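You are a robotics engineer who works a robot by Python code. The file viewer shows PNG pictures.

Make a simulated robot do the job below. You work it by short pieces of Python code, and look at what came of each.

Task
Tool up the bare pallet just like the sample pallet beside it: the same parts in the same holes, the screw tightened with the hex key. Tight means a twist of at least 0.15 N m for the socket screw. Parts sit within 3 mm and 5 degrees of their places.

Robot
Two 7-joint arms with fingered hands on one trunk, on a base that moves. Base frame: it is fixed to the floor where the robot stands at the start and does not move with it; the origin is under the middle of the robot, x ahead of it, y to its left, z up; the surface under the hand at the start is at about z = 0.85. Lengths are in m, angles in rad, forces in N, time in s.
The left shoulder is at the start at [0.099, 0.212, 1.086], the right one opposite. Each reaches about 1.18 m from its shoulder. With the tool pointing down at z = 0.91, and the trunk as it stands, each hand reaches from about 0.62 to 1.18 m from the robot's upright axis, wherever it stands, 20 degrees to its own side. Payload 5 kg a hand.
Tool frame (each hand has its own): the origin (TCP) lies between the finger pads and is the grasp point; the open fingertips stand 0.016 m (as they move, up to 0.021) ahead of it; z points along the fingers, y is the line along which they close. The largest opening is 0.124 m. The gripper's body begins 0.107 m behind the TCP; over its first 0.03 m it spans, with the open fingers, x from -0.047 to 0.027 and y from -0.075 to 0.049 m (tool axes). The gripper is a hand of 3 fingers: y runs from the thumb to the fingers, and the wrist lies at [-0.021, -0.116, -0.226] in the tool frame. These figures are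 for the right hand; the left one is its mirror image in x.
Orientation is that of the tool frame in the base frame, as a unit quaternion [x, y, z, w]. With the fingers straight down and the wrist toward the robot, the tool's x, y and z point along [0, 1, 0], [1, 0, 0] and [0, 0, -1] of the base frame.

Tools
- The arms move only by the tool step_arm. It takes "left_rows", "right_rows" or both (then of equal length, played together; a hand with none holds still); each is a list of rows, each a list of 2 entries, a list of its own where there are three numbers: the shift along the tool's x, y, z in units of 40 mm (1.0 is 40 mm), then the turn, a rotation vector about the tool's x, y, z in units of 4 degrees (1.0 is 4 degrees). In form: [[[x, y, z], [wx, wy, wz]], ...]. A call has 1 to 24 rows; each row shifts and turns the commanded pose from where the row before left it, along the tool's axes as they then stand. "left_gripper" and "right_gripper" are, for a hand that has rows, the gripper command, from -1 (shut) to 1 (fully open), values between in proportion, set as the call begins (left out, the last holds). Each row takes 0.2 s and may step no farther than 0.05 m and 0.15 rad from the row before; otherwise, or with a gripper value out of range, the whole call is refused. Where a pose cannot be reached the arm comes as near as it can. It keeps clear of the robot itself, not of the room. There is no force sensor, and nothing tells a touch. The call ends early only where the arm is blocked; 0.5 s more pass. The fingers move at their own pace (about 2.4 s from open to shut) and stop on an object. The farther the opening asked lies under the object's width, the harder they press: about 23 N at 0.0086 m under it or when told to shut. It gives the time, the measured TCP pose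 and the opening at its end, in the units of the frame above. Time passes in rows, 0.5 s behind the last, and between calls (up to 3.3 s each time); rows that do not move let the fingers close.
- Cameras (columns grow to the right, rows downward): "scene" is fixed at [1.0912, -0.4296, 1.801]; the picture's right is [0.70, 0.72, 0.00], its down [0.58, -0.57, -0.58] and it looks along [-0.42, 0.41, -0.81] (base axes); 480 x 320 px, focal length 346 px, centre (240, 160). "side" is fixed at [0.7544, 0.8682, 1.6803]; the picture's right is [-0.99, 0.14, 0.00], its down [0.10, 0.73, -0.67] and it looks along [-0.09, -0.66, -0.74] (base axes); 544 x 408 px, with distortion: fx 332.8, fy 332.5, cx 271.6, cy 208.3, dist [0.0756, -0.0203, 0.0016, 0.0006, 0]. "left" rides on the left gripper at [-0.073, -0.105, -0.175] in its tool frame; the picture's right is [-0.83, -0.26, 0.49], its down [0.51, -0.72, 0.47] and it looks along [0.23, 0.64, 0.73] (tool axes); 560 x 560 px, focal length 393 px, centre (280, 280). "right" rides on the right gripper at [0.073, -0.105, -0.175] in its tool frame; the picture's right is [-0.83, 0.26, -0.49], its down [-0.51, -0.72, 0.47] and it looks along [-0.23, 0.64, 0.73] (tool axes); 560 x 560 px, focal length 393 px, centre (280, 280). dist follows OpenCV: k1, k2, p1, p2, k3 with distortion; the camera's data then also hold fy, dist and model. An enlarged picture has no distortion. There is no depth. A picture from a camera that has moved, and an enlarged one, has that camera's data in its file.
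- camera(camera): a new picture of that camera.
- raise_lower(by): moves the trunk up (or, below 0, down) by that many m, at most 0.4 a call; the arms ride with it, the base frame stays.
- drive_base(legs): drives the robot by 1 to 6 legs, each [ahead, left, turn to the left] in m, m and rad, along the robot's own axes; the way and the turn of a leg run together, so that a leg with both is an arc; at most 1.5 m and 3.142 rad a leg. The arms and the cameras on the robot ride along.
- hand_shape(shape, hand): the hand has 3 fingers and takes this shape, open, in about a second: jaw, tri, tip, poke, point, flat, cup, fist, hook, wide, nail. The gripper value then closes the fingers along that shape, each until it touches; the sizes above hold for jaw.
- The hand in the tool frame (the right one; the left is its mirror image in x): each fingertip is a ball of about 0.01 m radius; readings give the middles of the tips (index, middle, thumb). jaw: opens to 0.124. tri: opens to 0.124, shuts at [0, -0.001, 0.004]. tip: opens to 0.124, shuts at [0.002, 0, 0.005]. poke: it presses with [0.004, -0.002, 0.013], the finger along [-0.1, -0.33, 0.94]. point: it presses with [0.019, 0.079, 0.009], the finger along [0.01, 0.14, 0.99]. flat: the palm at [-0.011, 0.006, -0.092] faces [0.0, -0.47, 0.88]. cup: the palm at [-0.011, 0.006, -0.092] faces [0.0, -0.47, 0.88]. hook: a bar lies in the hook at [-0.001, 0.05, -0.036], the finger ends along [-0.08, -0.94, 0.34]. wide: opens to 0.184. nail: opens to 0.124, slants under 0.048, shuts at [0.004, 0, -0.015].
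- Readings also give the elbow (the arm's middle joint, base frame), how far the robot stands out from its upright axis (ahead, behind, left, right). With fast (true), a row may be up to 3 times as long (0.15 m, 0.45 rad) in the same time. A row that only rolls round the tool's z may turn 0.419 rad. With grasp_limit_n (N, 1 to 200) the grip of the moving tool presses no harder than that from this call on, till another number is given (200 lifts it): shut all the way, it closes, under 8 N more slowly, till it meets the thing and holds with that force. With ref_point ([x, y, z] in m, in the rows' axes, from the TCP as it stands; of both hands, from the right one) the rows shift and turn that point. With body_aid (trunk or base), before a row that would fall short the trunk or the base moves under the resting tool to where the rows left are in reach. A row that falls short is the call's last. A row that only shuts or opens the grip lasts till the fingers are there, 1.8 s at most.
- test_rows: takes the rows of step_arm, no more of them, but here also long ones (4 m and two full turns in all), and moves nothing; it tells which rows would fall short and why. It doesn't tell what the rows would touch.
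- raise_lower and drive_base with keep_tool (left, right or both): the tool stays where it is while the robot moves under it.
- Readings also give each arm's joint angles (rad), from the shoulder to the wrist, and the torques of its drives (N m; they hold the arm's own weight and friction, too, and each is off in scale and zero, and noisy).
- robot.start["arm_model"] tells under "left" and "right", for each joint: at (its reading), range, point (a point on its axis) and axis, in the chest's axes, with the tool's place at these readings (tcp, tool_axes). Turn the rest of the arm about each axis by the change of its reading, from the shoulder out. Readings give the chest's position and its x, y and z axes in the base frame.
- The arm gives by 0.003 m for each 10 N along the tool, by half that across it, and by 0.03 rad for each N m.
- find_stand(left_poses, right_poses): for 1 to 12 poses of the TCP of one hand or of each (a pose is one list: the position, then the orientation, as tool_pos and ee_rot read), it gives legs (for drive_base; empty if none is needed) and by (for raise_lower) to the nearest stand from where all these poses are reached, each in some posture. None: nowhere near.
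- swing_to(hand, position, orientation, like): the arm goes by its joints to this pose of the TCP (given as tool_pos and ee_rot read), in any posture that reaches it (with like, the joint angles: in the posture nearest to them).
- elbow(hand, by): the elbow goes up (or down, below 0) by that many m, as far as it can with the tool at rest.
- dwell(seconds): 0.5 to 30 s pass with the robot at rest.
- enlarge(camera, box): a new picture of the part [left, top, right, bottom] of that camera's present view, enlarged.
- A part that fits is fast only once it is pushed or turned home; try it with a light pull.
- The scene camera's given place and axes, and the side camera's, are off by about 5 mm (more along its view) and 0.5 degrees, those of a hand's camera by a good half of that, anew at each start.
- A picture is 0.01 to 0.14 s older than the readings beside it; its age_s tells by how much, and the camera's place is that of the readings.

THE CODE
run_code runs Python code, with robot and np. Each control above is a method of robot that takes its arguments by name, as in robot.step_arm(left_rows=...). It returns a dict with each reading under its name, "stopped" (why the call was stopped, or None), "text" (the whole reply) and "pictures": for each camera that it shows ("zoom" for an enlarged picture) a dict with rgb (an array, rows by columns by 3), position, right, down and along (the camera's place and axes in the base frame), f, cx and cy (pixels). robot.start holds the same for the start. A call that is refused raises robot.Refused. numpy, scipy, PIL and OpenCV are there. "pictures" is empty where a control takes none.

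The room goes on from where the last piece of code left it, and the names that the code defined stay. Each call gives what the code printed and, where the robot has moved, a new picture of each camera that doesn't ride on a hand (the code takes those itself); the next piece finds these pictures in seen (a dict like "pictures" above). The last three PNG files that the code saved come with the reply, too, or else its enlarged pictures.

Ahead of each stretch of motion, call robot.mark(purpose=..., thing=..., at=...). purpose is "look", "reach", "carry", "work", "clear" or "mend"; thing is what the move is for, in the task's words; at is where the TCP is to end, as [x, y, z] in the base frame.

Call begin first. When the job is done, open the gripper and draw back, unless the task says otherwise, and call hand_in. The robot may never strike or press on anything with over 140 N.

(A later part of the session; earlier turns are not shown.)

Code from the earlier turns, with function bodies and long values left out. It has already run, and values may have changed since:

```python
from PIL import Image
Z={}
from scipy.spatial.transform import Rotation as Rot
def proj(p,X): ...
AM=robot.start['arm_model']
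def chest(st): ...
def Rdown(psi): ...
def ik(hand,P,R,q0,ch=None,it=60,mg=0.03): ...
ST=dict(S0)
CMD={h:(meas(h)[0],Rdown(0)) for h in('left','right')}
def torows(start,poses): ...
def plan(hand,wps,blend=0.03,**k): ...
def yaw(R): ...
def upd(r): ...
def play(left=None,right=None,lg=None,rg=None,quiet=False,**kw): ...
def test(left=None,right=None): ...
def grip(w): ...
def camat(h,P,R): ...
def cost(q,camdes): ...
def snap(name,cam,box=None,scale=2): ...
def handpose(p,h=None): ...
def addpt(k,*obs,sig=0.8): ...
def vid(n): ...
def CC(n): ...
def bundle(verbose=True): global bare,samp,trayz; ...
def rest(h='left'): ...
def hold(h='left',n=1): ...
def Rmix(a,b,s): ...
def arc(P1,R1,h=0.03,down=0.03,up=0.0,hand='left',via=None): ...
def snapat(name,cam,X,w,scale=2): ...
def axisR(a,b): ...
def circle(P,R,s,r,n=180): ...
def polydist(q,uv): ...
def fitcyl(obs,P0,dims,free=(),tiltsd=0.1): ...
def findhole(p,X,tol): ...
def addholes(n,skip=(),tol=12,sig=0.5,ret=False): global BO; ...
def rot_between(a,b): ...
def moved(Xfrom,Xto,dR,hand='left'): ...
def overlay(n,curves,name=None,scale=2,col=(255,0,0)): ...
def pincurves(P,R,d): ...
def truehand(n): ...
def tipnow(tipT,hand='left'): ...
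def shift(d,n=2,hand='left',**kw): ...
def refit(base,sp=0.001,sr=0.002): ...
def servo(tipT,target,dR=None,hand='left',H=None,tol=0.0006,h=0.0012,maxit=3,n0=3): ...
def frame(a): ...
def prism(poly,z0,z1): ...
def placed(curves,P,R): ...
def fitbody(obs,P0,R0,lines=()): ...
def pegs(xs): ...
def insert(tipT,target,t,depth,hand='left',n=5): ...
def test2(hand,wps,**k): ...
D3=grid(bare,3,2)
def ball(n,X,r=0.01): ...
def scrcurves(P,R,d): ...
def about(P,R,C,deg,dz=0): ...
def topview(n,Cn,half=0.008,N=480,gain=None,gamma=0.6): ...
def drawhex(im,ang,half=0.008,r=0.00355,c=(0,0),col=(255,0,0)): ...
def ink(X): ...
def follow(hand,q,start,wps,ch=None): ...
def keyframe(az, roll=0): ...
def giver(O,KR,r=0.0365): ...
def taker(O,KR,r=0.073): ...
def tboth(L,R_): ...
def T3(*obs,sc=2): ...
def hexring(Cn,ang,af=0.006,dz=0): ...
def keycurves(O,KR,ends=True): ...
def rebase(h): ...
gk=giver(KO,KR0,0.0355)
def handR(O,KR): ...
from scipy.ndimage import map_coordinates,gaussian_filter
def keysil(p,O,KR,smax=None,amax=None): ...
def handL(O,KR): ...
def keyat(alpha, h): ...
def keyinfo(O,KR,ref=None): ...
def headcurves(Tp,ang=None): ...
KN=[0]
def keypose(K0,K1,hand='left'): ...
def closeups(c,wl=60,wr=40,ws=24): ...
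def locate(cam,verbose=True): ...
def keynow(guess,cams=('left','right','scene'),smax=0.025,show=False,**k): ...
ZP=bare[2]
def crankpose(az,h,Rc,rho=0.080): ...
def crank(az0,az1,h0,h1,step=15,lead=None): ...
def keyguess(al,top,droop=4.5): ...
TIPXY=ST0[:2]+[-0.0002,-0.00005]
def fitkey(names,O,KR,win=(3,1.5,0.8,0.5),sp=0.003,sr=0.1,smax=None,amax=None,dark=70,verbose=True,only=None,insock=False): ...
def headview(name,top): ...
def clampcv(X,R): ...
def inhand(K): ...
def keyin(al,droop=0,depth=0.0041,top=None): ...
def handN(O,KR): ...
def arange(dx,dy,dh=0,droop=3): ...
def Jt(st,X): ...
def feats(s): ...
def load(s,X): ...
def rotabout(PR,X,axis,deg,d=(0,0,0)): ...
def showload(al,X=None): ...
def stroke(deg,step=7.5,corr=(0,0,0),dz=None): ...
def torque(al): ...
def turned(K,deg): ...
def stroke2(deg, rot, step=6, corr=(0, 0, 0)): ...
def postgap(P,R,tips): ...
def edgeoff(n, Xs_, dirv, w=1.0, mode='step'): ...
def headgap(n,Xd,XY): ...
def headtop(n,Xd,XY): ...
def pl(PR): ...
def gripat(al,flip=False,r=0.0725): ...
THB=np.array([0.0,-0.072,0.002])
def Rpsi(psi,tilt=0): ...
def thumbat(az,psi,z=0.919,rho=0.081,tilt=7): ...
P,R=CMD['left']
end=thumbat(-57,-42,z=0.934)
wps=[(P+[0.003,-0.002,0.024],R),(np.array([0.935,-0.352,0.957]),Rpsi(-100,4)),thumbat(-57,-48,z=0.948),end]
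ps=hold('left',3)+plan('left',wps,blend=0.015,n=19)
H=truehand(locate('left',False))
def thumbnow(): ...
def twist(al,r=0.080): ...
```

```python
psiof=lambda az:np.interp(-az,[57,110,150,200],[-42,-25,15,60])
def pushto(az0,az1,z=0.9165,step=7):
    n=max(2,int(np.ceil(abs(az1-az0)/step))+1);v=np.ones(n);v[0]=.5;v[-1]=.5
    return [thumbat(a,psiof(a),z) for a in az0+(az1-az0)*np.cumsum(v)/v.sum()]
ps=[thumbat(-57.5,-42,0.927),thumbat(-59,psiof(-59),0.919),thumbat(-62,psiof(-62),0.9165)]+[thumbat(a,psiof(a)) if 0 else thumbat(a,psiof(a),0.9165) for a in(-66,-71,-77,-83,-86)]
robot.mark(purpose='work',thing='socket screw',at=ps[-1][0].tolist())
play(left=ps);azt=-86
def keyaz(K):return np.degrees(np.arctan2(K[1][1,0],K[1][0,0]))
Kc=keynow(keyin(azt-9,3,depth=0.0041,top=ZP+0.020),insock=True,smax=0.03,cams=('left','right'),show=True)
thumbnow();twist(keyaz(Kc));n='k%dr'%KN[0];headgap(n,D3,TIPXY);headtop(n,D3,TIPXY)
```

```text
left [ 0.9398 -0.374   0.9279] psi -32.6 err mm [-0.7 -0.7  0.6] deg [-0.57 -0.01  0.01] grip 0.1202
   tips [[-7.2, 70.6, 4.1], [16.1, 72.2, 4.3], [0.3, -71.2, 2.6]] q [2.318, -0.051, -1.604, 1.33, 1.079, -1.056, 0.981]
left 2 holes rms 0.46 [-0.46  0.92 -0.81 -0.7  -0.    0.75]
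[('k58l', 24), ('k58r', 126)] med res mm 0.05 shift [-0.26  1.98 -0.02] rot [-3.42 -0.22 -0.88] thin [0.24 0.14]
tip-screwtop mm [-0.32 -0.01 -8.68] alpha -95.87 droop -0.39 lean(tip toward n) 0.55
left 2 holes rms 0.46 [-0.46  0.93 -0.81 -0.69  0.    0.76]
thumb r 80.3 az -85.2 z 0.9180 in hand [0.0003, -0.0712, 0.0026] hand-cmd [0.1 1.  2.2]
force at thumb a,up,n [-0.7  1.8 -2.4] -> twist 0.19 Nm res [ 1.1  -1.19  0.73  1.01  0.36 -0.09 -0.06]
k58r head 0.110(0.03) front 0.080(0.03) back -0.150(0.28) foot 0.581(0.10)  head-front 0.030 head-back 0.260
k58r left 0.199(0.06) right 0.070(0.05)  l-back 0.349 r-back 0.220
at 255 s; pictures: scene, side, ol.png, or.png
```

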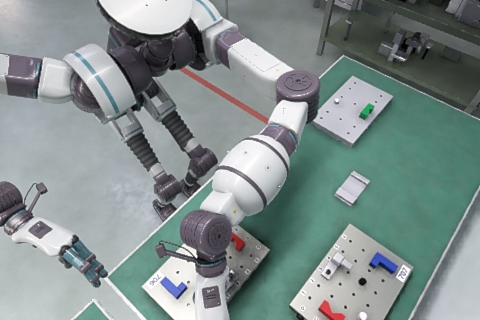

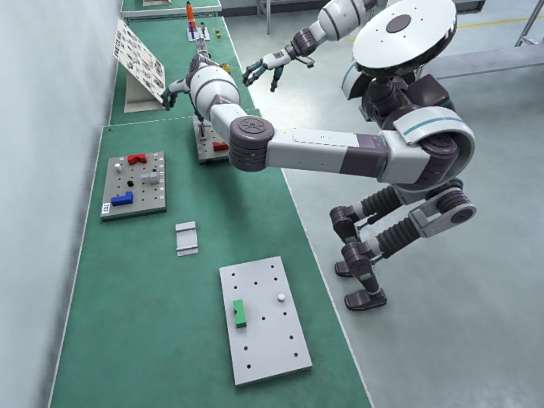

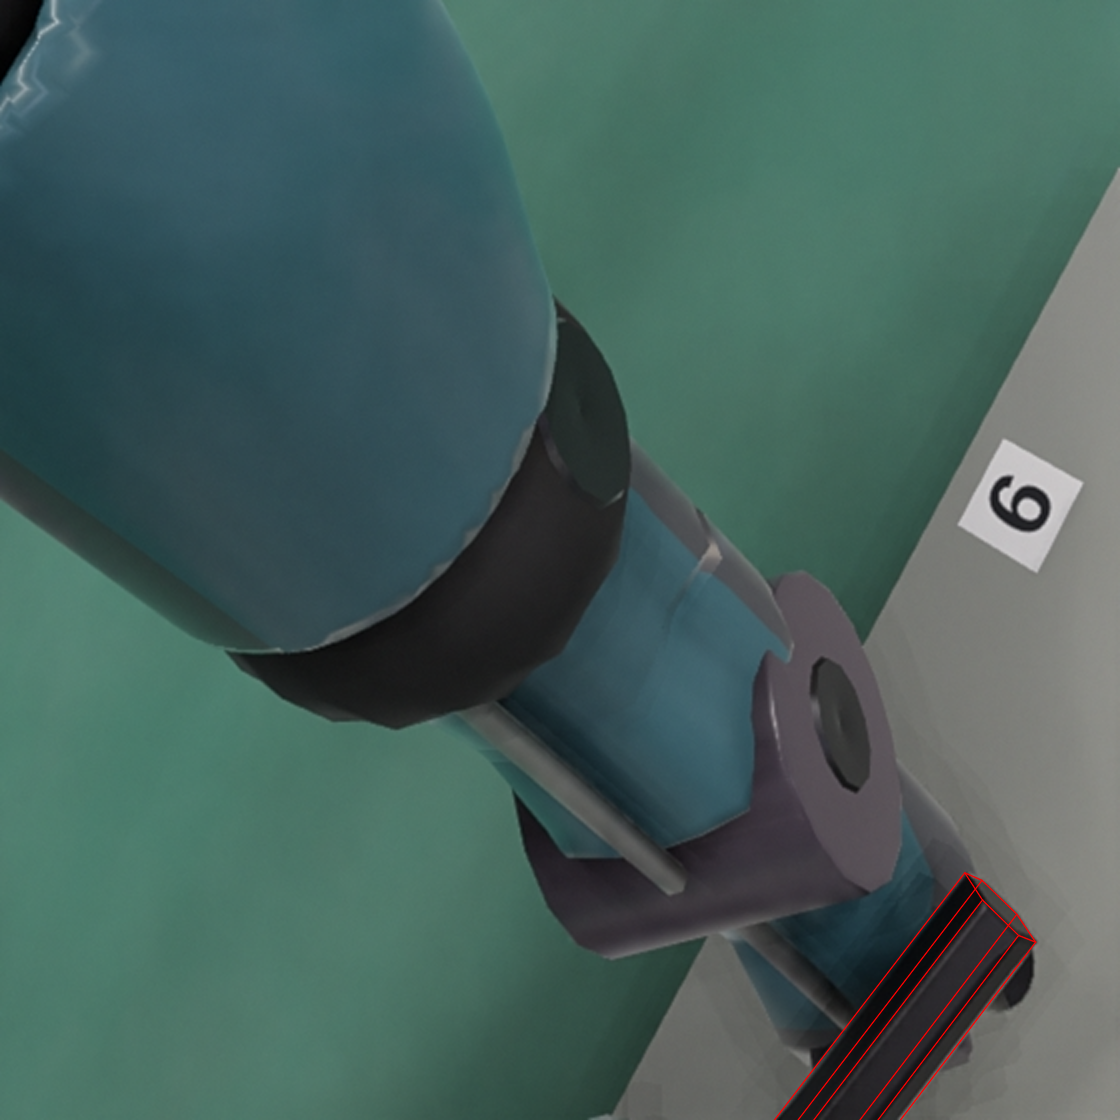

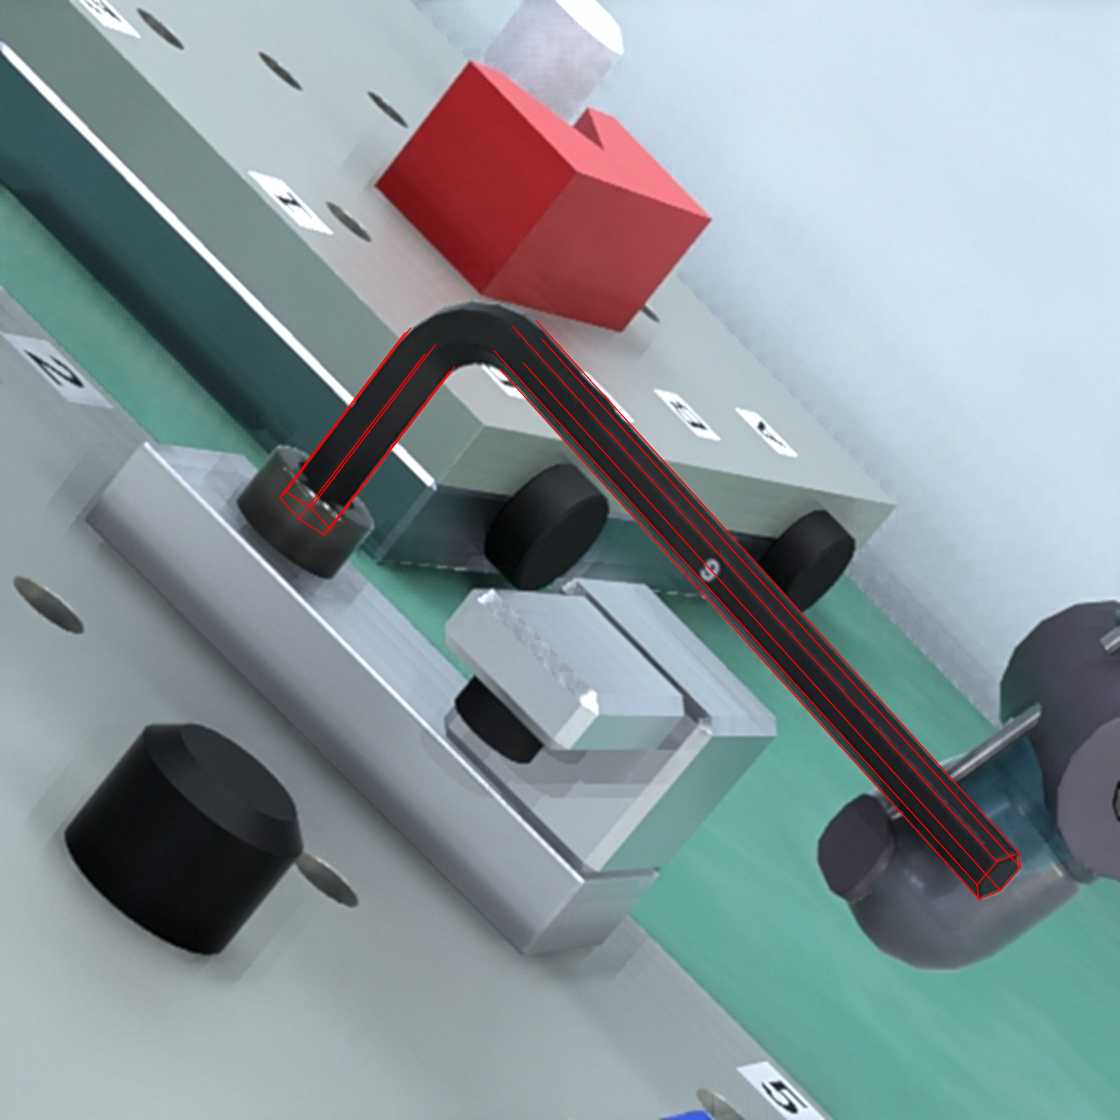

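```python
ps=pushto(azt,-106);robot.mark(purpose='work',thing='socket screw',at=ps[-1][0].tolist())
play(left=ps);azt=-106
Kc=keynow(keyin(azt-10,0,depth=0.0041,top=ZP+0.020),insock=True,smax=0.03,cams=('left','right'),show=True)
thumbnow();twist(keyaz(Kc));n='k%dr'%KN[0];headgap(n,D3,TIPXY);headtop(n,D3,TIPXY);locate('right')
```

```text
left [ 0.9155 -0.3631  0.9276] psi -26.5 err mm [-1.   0.3  0.3] deg [-0.43  0.02 -0.28] grip 0.1185
   tips [[-7.2, 70.6, 4.1], [16.1, 72.2, 4.3], [0.1, -74.3, 0.4]] q [2.335, -0.04, -1.623, 1.419, 1.023, -1.15, 1.162]
left 3 holes rms 0.55 [-0.88  1.37  0.15 -1.18 -0.9   0.64]
[('k59l', 9), ('k59r', 117)] med res mm 0.05 shift [-0.15  0.49 -0.15] rot [-0.69 -0.19 -0.63] thin [0.13 0.18]
tip-screwtop mm [-0.24  0.05 -8.76] alpha -116.64 droop -0.53 lean(tip toward n) 0.47
left 3 holes rms 0.55 [-0.88  1.38  0.15 -1.19 -0.9   0.64]
thumb r 78.8 az -107.8 z 0.9186 in hand [0.0001, -0.0743, 0.0004] hand-cmd [0.3 1.4 0.9]
force at thumb a,up,n [ 0.9  2.5 -3.5] -> twist 0.28 Nm res [ 1.7  -2.34  0.87  1.44  0.58  0.03 -0.02]
k59r head 0.058(0.05) front 0.103(0.03) back -0.184(0.29) foot 0.531(0.12)  head-front -0.045 head-back 0.242
k59r left 0.184(0.05) right 0.014(0.06)  l-back 0.368 r-back 0.198
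right 10 holes rms 0.43 [-0.52 -1.32  0.14  0.68 -0.94  0.15]
at 256 s; pictures: scene, side, ol.png, or.png
```

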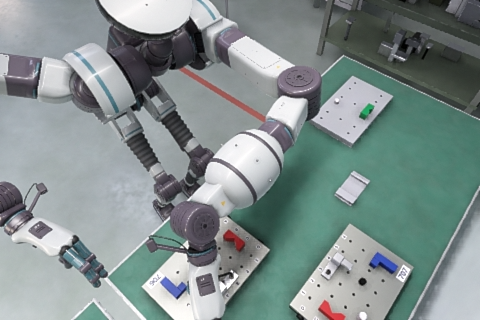

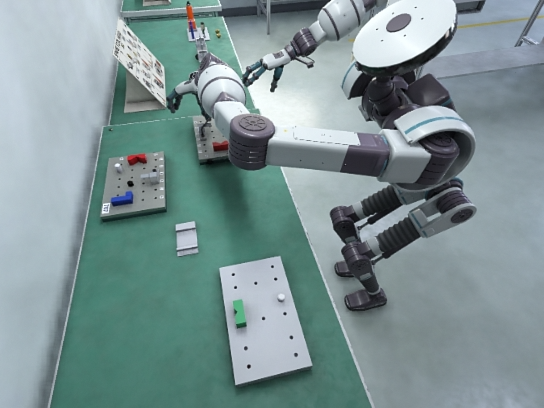

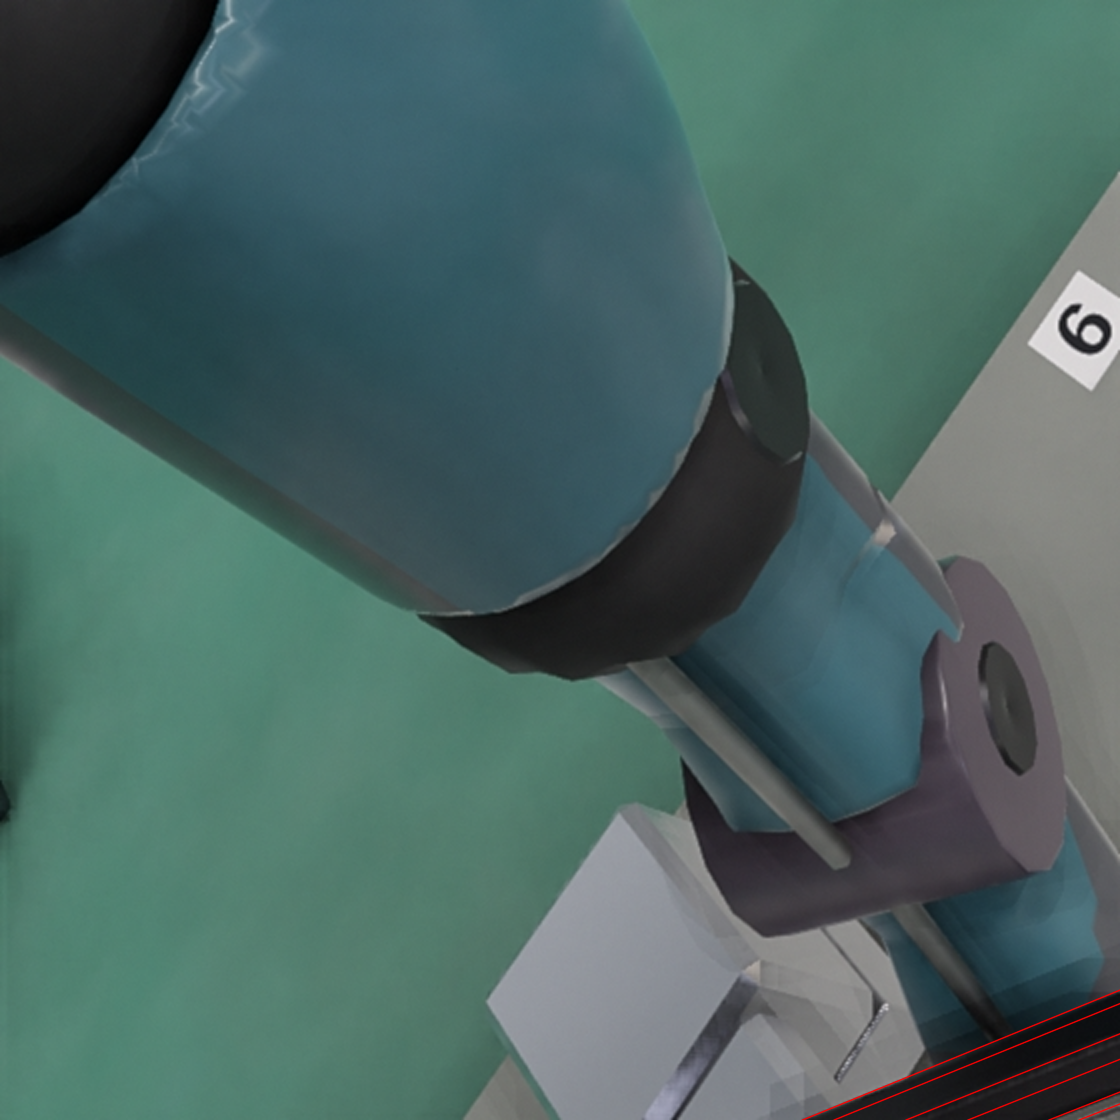

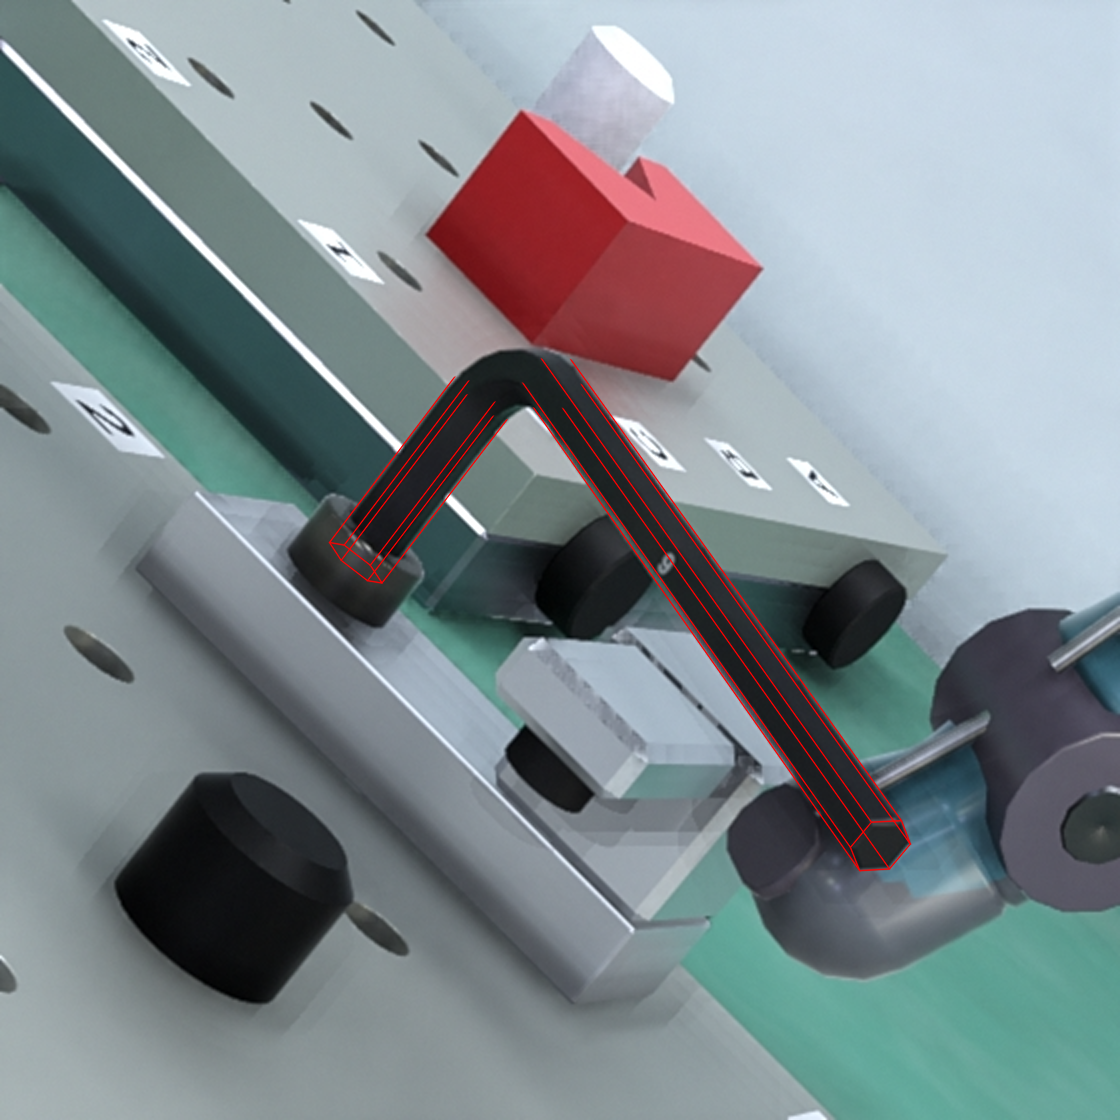

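```python
ps=pushto(azt,-141,step=5);robot.mark(purpose='work',thing='socket screw',at=ps[-1][0].tolist())
print(max(np.linalg.norm(Rot.from_matrix(a[1].T@b[1]).as_rotvec()) for a,b in zip(ps,ps[1:])))
play(left=ps);azt=-141
Kc=keynow(keyin(azt-10,0,depth=0.0041,top=ZP+0.020),insock=True,smax=0.03,cams=('left','right','scene'),show=True)
thumbnow();twist(keyaz(Kc));n='k%dr'%KN[0];headgap(n,D3,TIPXY);headtop(n,D3,TIPXY);locate('right')
```

```text
0.08726646259971649
left [ 0.8831 -0.299   0.9283] psi 6.4 err mm [ 0.3 -1.5  1. ] deg [-0.38 -0.17  0.39] grip 0.1191
   tips [[-7.2, 70.6, 4.1], [16.1, 72.2, 4.3], [-1.8, -74.9, 0.3]] q [2.346, -0.051, -1.602, 1.546, 0.946, -1.635, 1.696]
[('k60l', 40), ('k60r', 45)] med res mm 0.05 shift [-3.81 -1.16 -3.16] rot [ 1.77 -6.93 -0.74] thin [-0.18  0.07  0.15]
tip-screwtop mm [ -0.1   -0.24 -11.53] alpha -151.64 droop 6.93 lean(tip toward n) 1.78
thumb r 83.4 az -141.3 z 0.9189 in hand [-0.0018, -0.0749, 0.0003] hand-cmd [0.6 1.4 1.4]
force at thumb a,up,n [ 0.5  1.9 -3.9] -> twist 0.31 Nm res [ 0.74  2.13  0.47  0.85  0.52 -0.53 -0.32]
k60r head 0.078(0.03) front 0.159(0.03) back -0.008(0.53) foot 0.249(0.11)  head-front -0.081 head-back 0.086
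k60r left 0.172(0.08) right 0.059(0.06)  l-back 0.180 r-back 0.067
right 10 holes rms 0.51 [-0.64 -1.54  0.09  0.46 -0.71  0.45]
at 258 s; pictures: scene, side, ol.png, or.png, os.png
```

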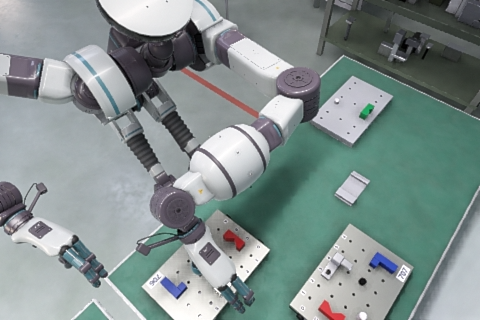

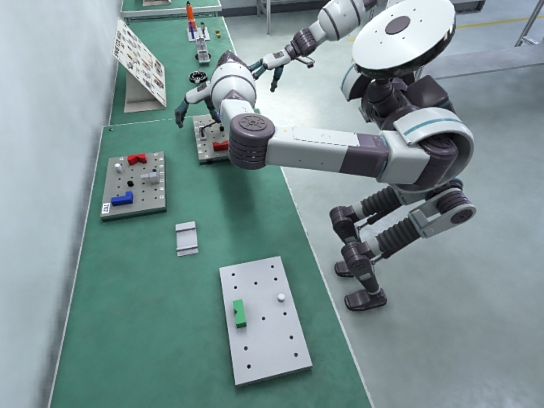

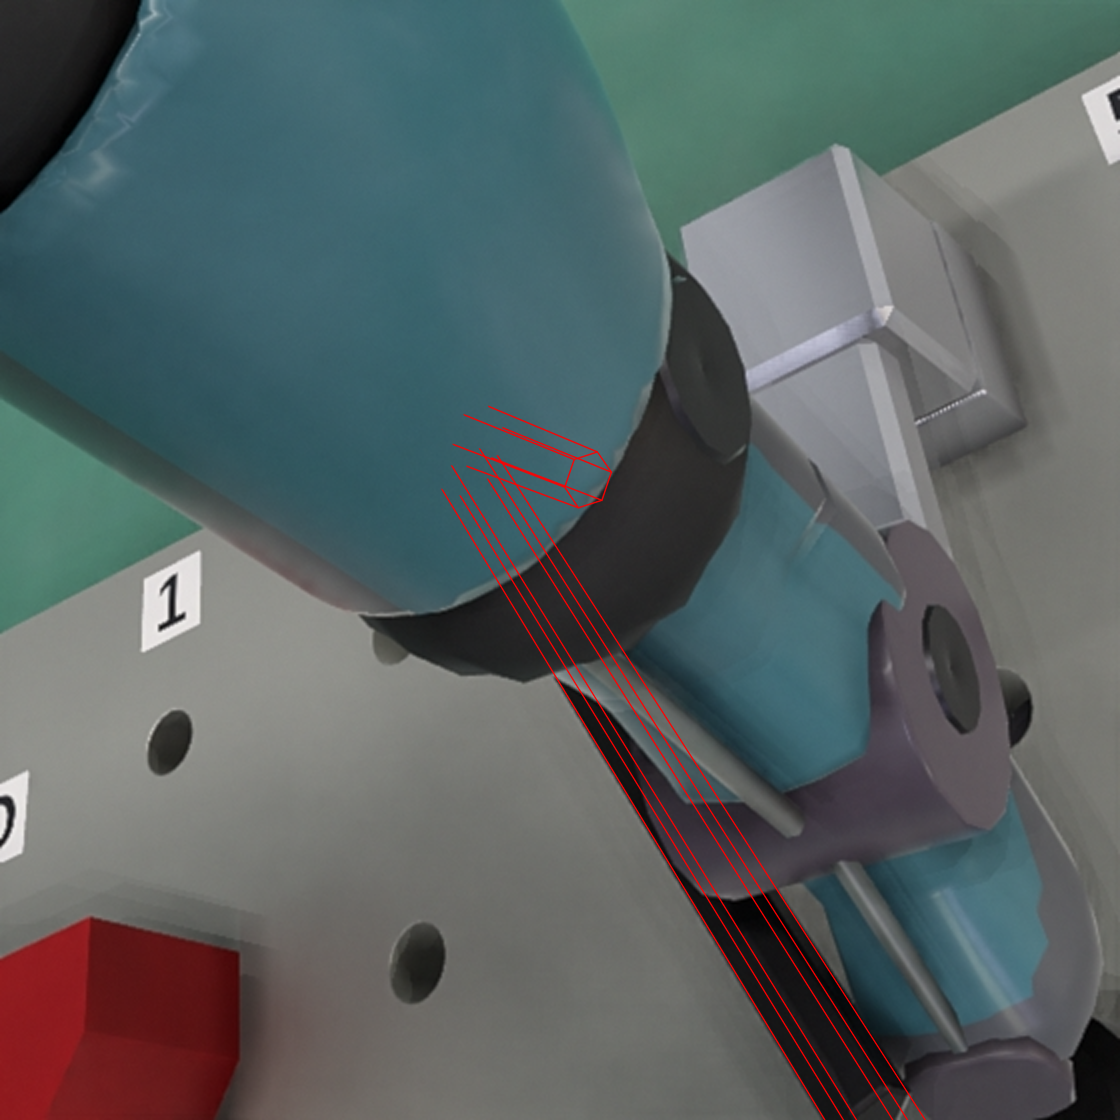

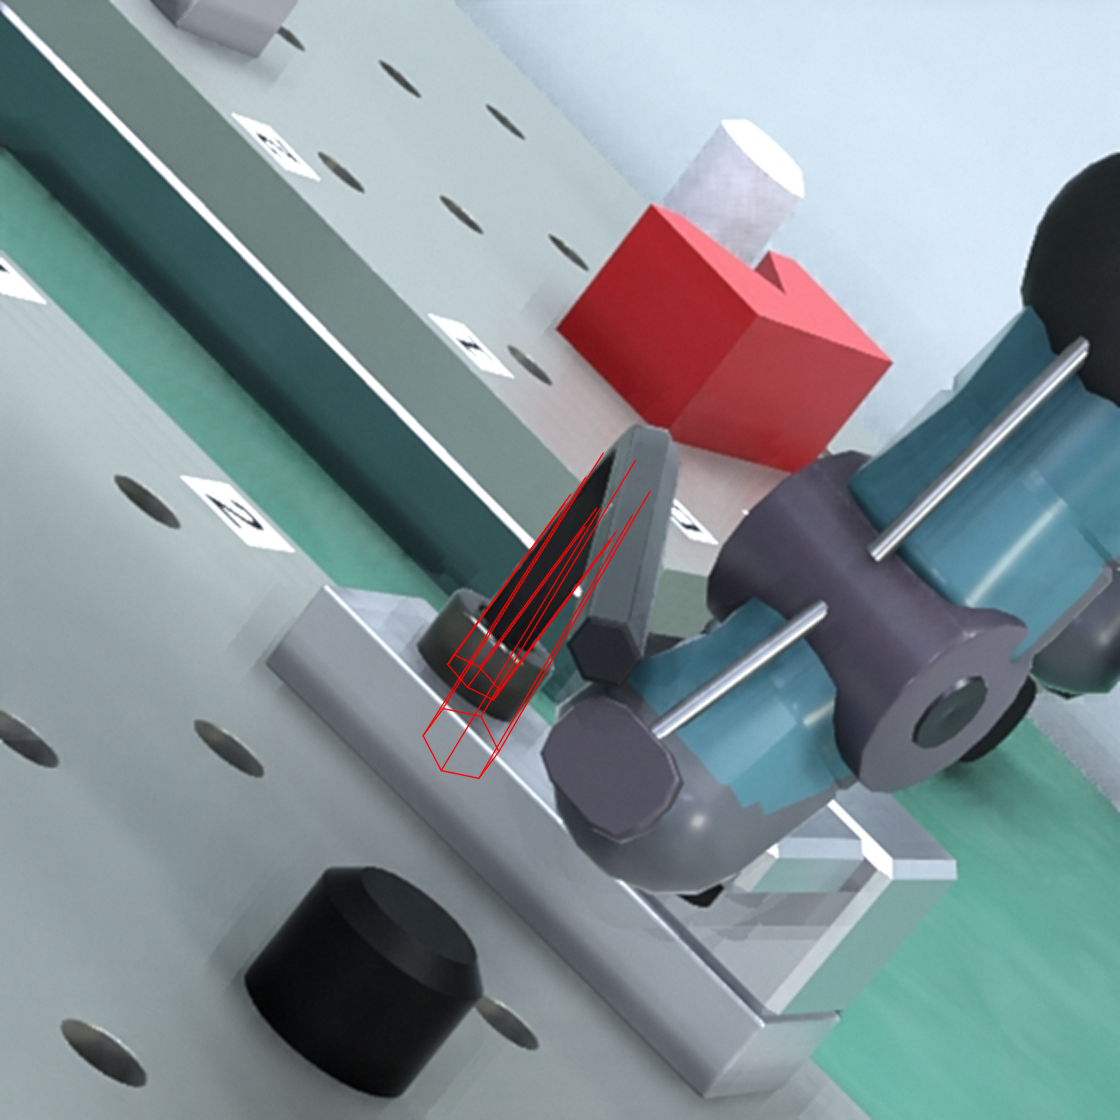

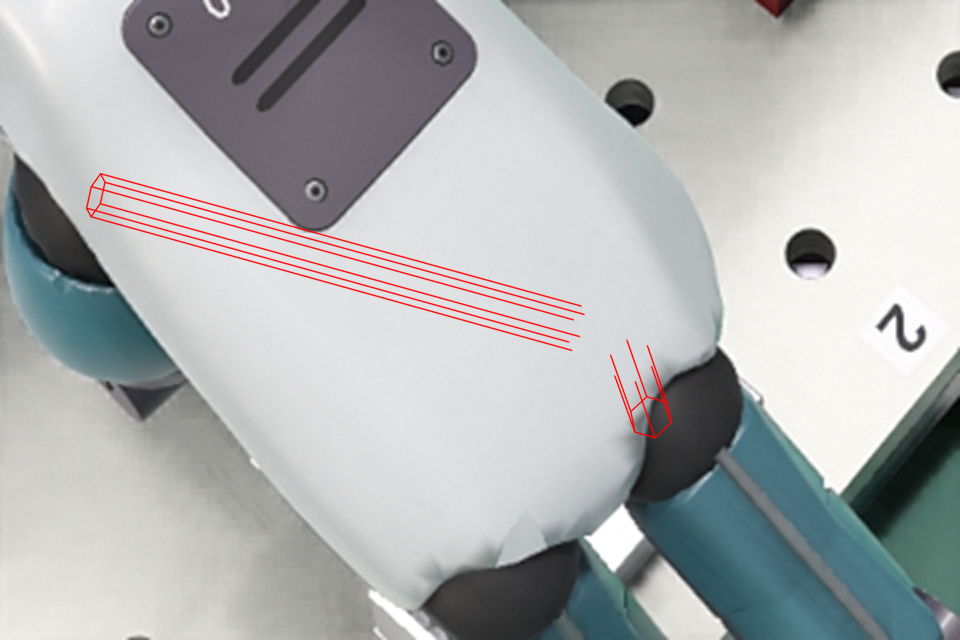

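```python
def pushto(az0,az1,r0,r1,z=0.9165,step=5):
    n=max(2,int(np.ceil(abs(az1-az0)/step))+1);v=np.ones(n);v[0]=.5;v[-1]=.5
    return [thumbat(az0+(az1-az0)*u,psiof(az0+(az1-az0)*u),z,r0+(r1-r0)*u) for u in np.cumsum(v)/v.sum()]
ps=pushto(azt,-166,0.081,0.078);robot.mark(purpose='work',thing='socket screw',at=ps[-1][0].tolist())
play(left=ps);azt=-166
Kc=keynow(keyin(azt-8.5,-0.5,depth=0.0041,top=ZP+0.020),insock=True,smax=0.03,cams=('left','right','scene'),show=True,win=(2,1,0.6))
thumbnow();twist(azt-9,0.078);n='k%dr'%KN[0];locate('right')
```

```text
left [ 0.8612 -0.2393  0.93  ] psi 30.1 err mm [-0.1 -1.4  2.7] deg [-0.02 -0.06  0.74] grip 0.1204
   tips [[-7.2, 70.6, 4.1], [16.1, 72.2, 4.3], [1.4, -79.1, -1.6]] q [2.368, -0.049, -1.635, 1.573, 1.073, -1.895, 2.053]
[('k61l', 63), ('k61r', 43), ('k61s', 82)] med res mm 0.03 shift [-0.33  0.14  0.2 ] rot [-0.05 -0.72  1.21] thin [0.17 0.2  0.08]
tip-screwtop mm [-0.13  0.06 -8.42] alpha -173.29 droop 0.21 lean(tip toward n) 0.13
thumb r 86.7 az -166.2 z 0.9223 in hand [0.0014, -0.0791, -0.0016] hand-cmd [-1.7  1.4  3. ]
force at thumb a,up,n [ 3.   3.3 -3.1] -> twist 0.24 Nm res [ 3.44  0.42 -0.48  0.71  0.64 -0.59 -0.43]
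right 9 holes rms 0.33 [ 0.39 -0.3  -0.67 -0.26  0.76 -0.18]
at 260 s; pictures: scene, side, ol.png, or.png, os.png
```

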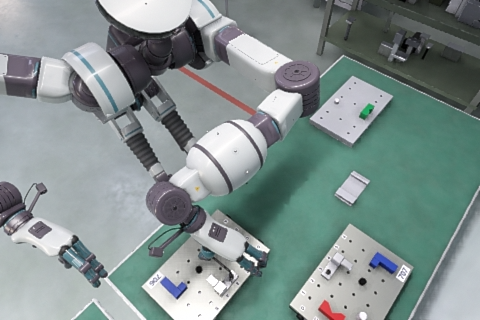

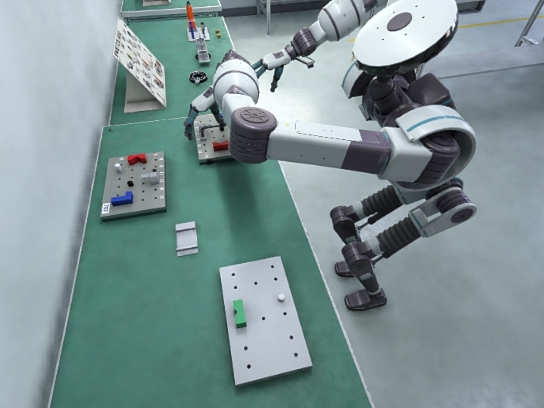

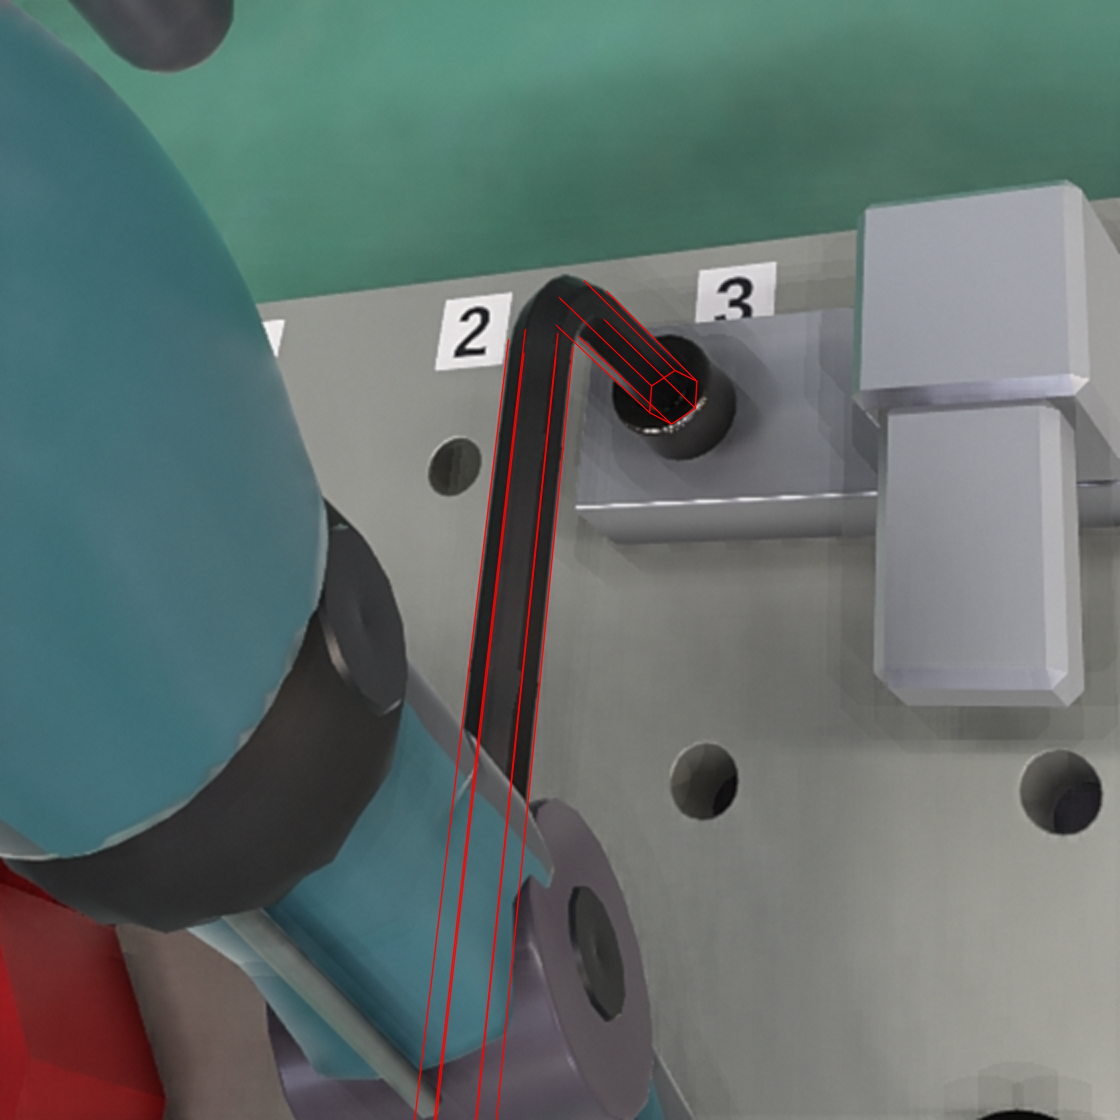

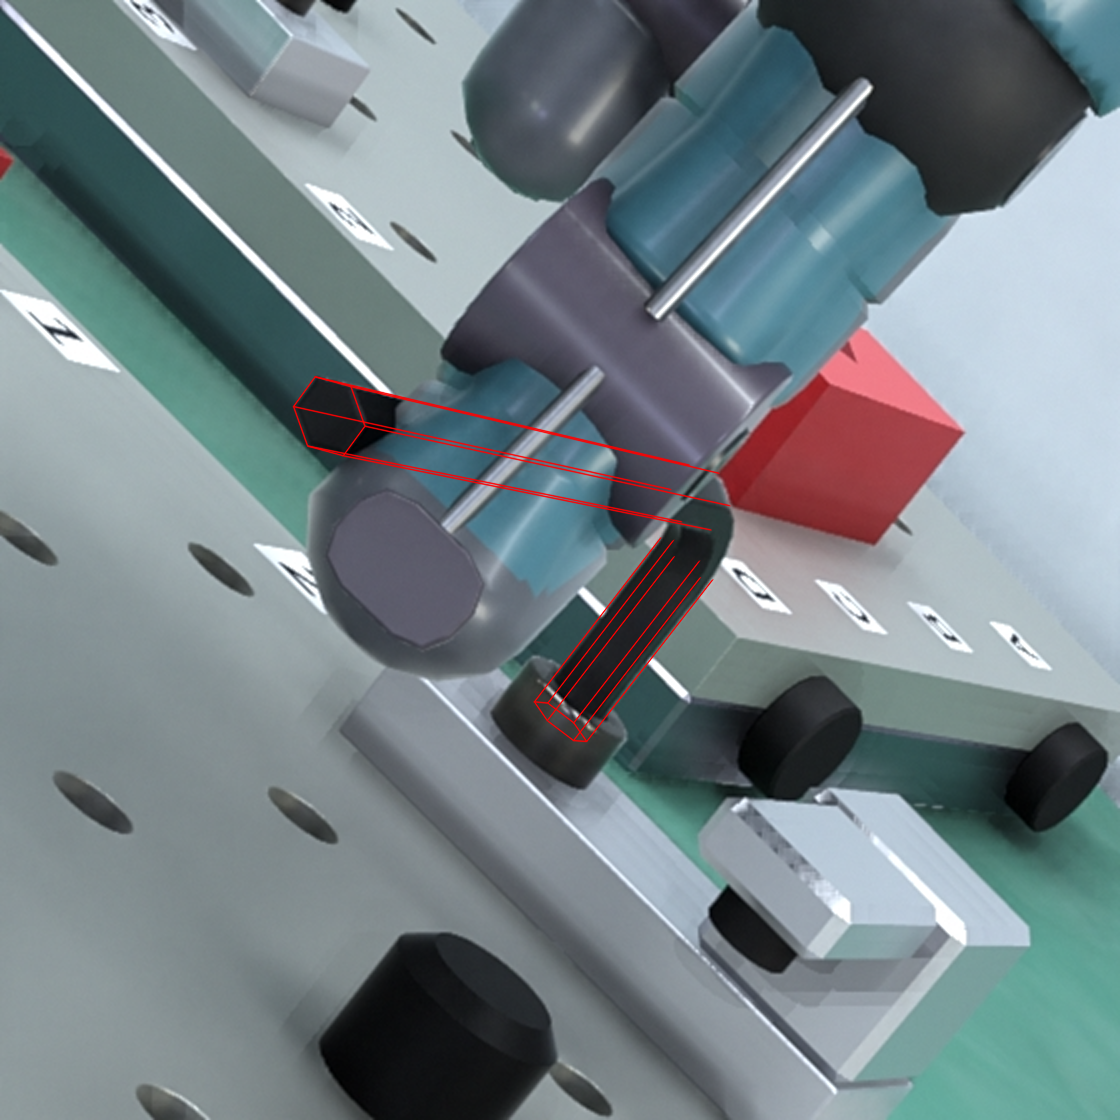

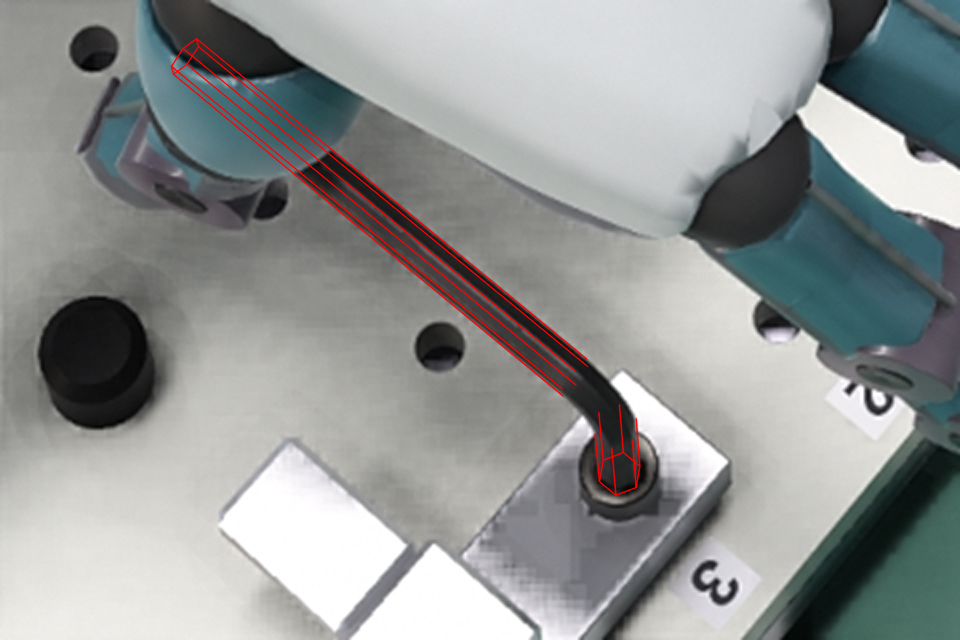

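```python
snapat('hl2','left',np.r_[TIPXY,ZP+0.020],36,0);snapat('hs2','scene',np.r_[TIPXY,ZP+0.020],14,0)
def unwarp(n,z,half=0.008,N=800,gam=0.5):
    u=np.linspace(-half,half,N);X,Y=np.meshgrid(u,-u);q=proj(CC(n),np.c_[X.ravel()+TIPXY[0],Y.ravel()+TIPXY[1],np.full(N*N,z)])-0.5
    im=np.asarray(Z[n]['rgb']).astype(float);o=np.stack([map_coordinates(im[...,c],[q[:,1],q[:,0]],order=1).reshape(N,N) for c in range(3)],2)
    return (255*np.clip(o/140,0,1)**gam).astype('uint8')
Image.fromarray(np.hstack([unwarp('hl',ZP+0.020),unwarp('hl2',ZP+0.020)])).save('uw.png')
Image.fromarray(unwarp('hs2',ZP+0.020,gam=0.8)).save('uw2.png')
for n in ['k57r','k58r','k59r','k60r','k61r']:
    s=Z[n]['st'];P=np.array(s['left_tool_pos']);R=Rot.from_quat(s['left_ee_rot']).as_matrix();X=P+R@np.array(s['left_fingertips'][2])
    f,sd,e=load(s,X);J,_=Jt(s,X);d=X[:2]-TIPXY;t=np.r_[d[1],-d[0],0]/np.hypot(*d)
    print(n,'f',f.round(1),'tang %.1f'%(f@t),'e',e.round(2),'fit res',(e-J@f).round(2),'J t',(J@t).round(2))
```

```text
k57r f [ 1.1 -1.6 -7.5] tang -0.1 e [-5.29 -0.44 -3.27  0.16  0.05 -0.13  0.01] fit res [-0.36  0.59  0.13 -0.22  0.05  0.02  0.05] J t [-0.12 -0.79  0.21  0.5   0.21  0.08  0.09]
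k58r f [-2.3  1.   1.8] tang 2.2 e [ 1.1  -1.19  0.73  1.01  0.36 -0.09 -0.06] fit res [ 0.31 -0.66 -0.14  0.13 -0.04  0.01 -0.1 ] J t [-0.17 -0.59  0.09  0.5   0.22  0.02  0.05]
k59r f [-3.5  0.7  2.5] tang 3.6 e [ 1.7  -2.34  0.87  1.44  0.58  0.03 -0.02] fit res [ 0.8  -1.03 -0.5  -0.04 -0.06  0.   -0.1 ] J t [-0.16 -0.33 -0.    0.43  0.2  -0.05 -0.  ]
k60r f [-2.3  3.2  1.9] tang 3.9 e [ 0.74  2.13  0.47  0.85  0.52 -0.53 -0.32] fit res [0.02 1.41 0.14 0.14 0.14 0.08 0.03] J t [-0.11  0.08 -0.13  0.25  0.15 -0.15 -0.09]
k61r f [-3.2  3.   3.3] tang 3.8 e [ 3.44  0.42 -0.48  0.71  0.64 -0.59 -0.43] fit res [ 2.16  0.14 -1.49 -0.32  0.11  0.07 -0.01] J t [-0.05  0.36 -0.22  0.08  0.07 -0.2  -0.1 ]
at 260 s; pictures: uw.png, uw2.png
```

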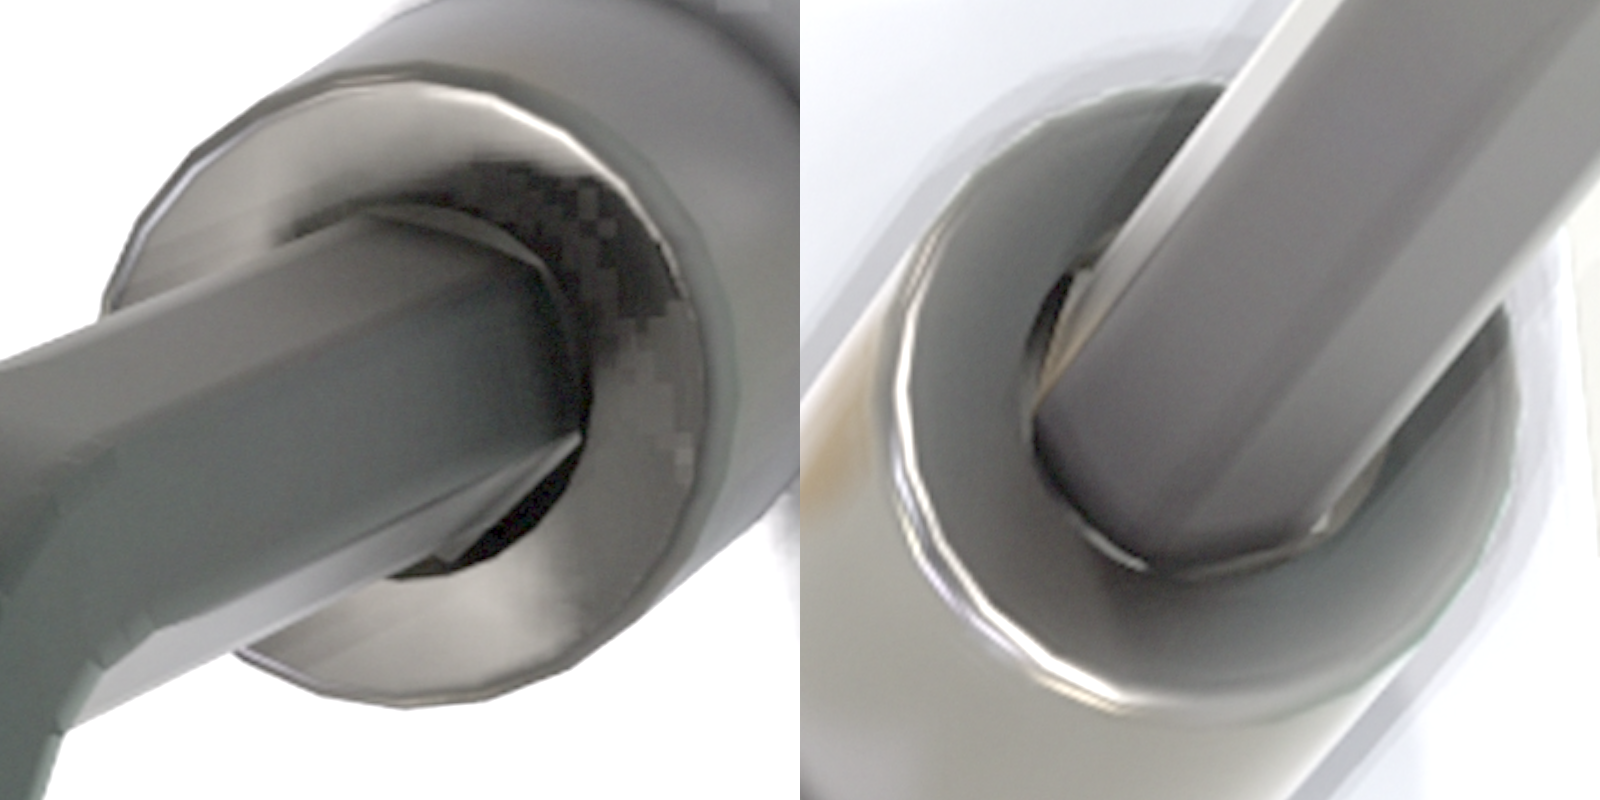

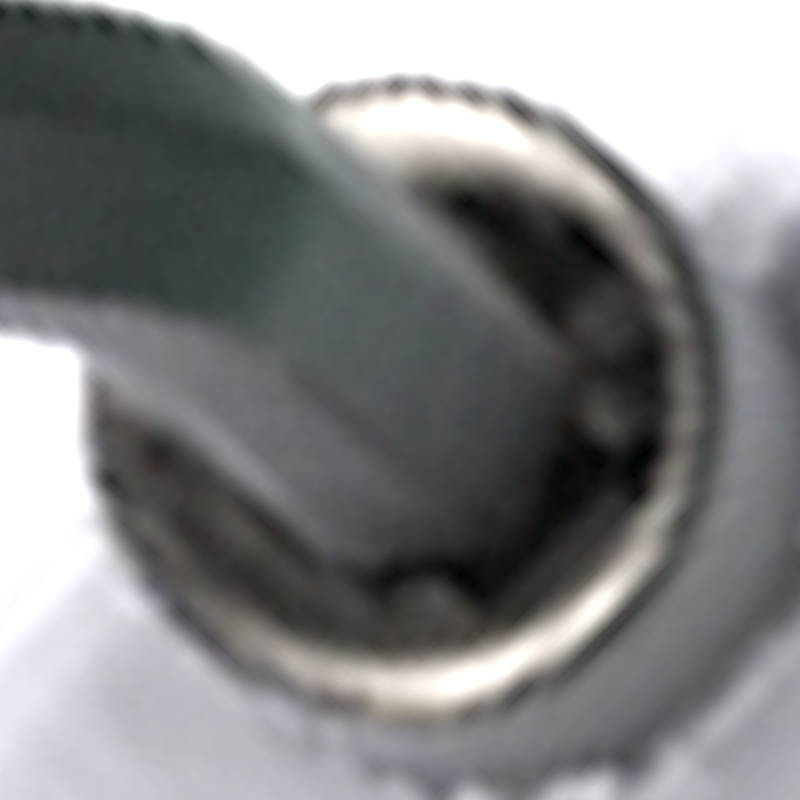

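```python
def chestfor(dx,dy,th):
    cp,cR=chest(ST);b=np.r_[ST['robot x, y, heading'][:2],0];Rz=Rot.from_rotvec([0,0,th]).as_matrix()
    return b+[dx,dy,0]+Rz@(cp-b),Rz@cR
def margin(hand,q):
    rg=np.array(AM[hand]['range']);m=np.minimum(q-rg[:,0],rg[:,1]-q);return m.min(),int(m.argmin())+1
def bestm(hand,PR,q0,ch,n=8,seed=0):
    rng=np.random.default_rng(seed);best=(-1,0,None)
    for i in range(n):
        q,e=ik(hand,PR[0],PR[1],np.array(q0)+(i>0)*rng.normal(0,0.35,7),ch,mg=0.0)
        if e<1e-3:
            m,j=margin(hand,q)
            if m>best[0]:best=(m,j,q)
    return best
qL=np.array(ST['left_joint angles']);print(gk[0],yaw(gk[1]))
qRp=None
for n in Z:
    s=Z[n]['st']
    if 'right_tool_pos' in s and np.linalg.norm(np.array(s['right_tool_pos'])-gk[0])<0.01:qRp=np.array(s['right_joint angles'])
print('right at pickup',qRp)
for b in [(0,0,0),(0.075,-0.075,0),(0,0,-0.26),(0,0,-0.4),(0,-0.15,0),(0,-0.25,0),(0.08,-0.15,0),(0.05,-0.1,-0.2),(0,-0.1,-0.3),(0.12,0,0),(0.12,-0.08,0),(0.1,0,-0.25)]:
    ch=chestfor(*b);l=bestm('left',gripat(-170),qL+[0.2,-0.1,-0.2,0,0.8,0,0.7],ch);r=bestm('right',gk,qRp,ch)
    print(b,'L %.2f j%d'%l[:2],None if l[2] is None else l[2].round(2),'R %.2f j%d'%r[:2],None if r[2] is None else r[2].round(2))
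```

```text
[0.9162 0.2154 0.8711] 5.45984440829402
Traceback (most recent call last):
  File "code179", line 17, in <module>
    s=Z[n]['st']
      ~~~~^^^^^^
KeyError: 'st'
at 260 s; pictures: none, as the robot has not moved
```

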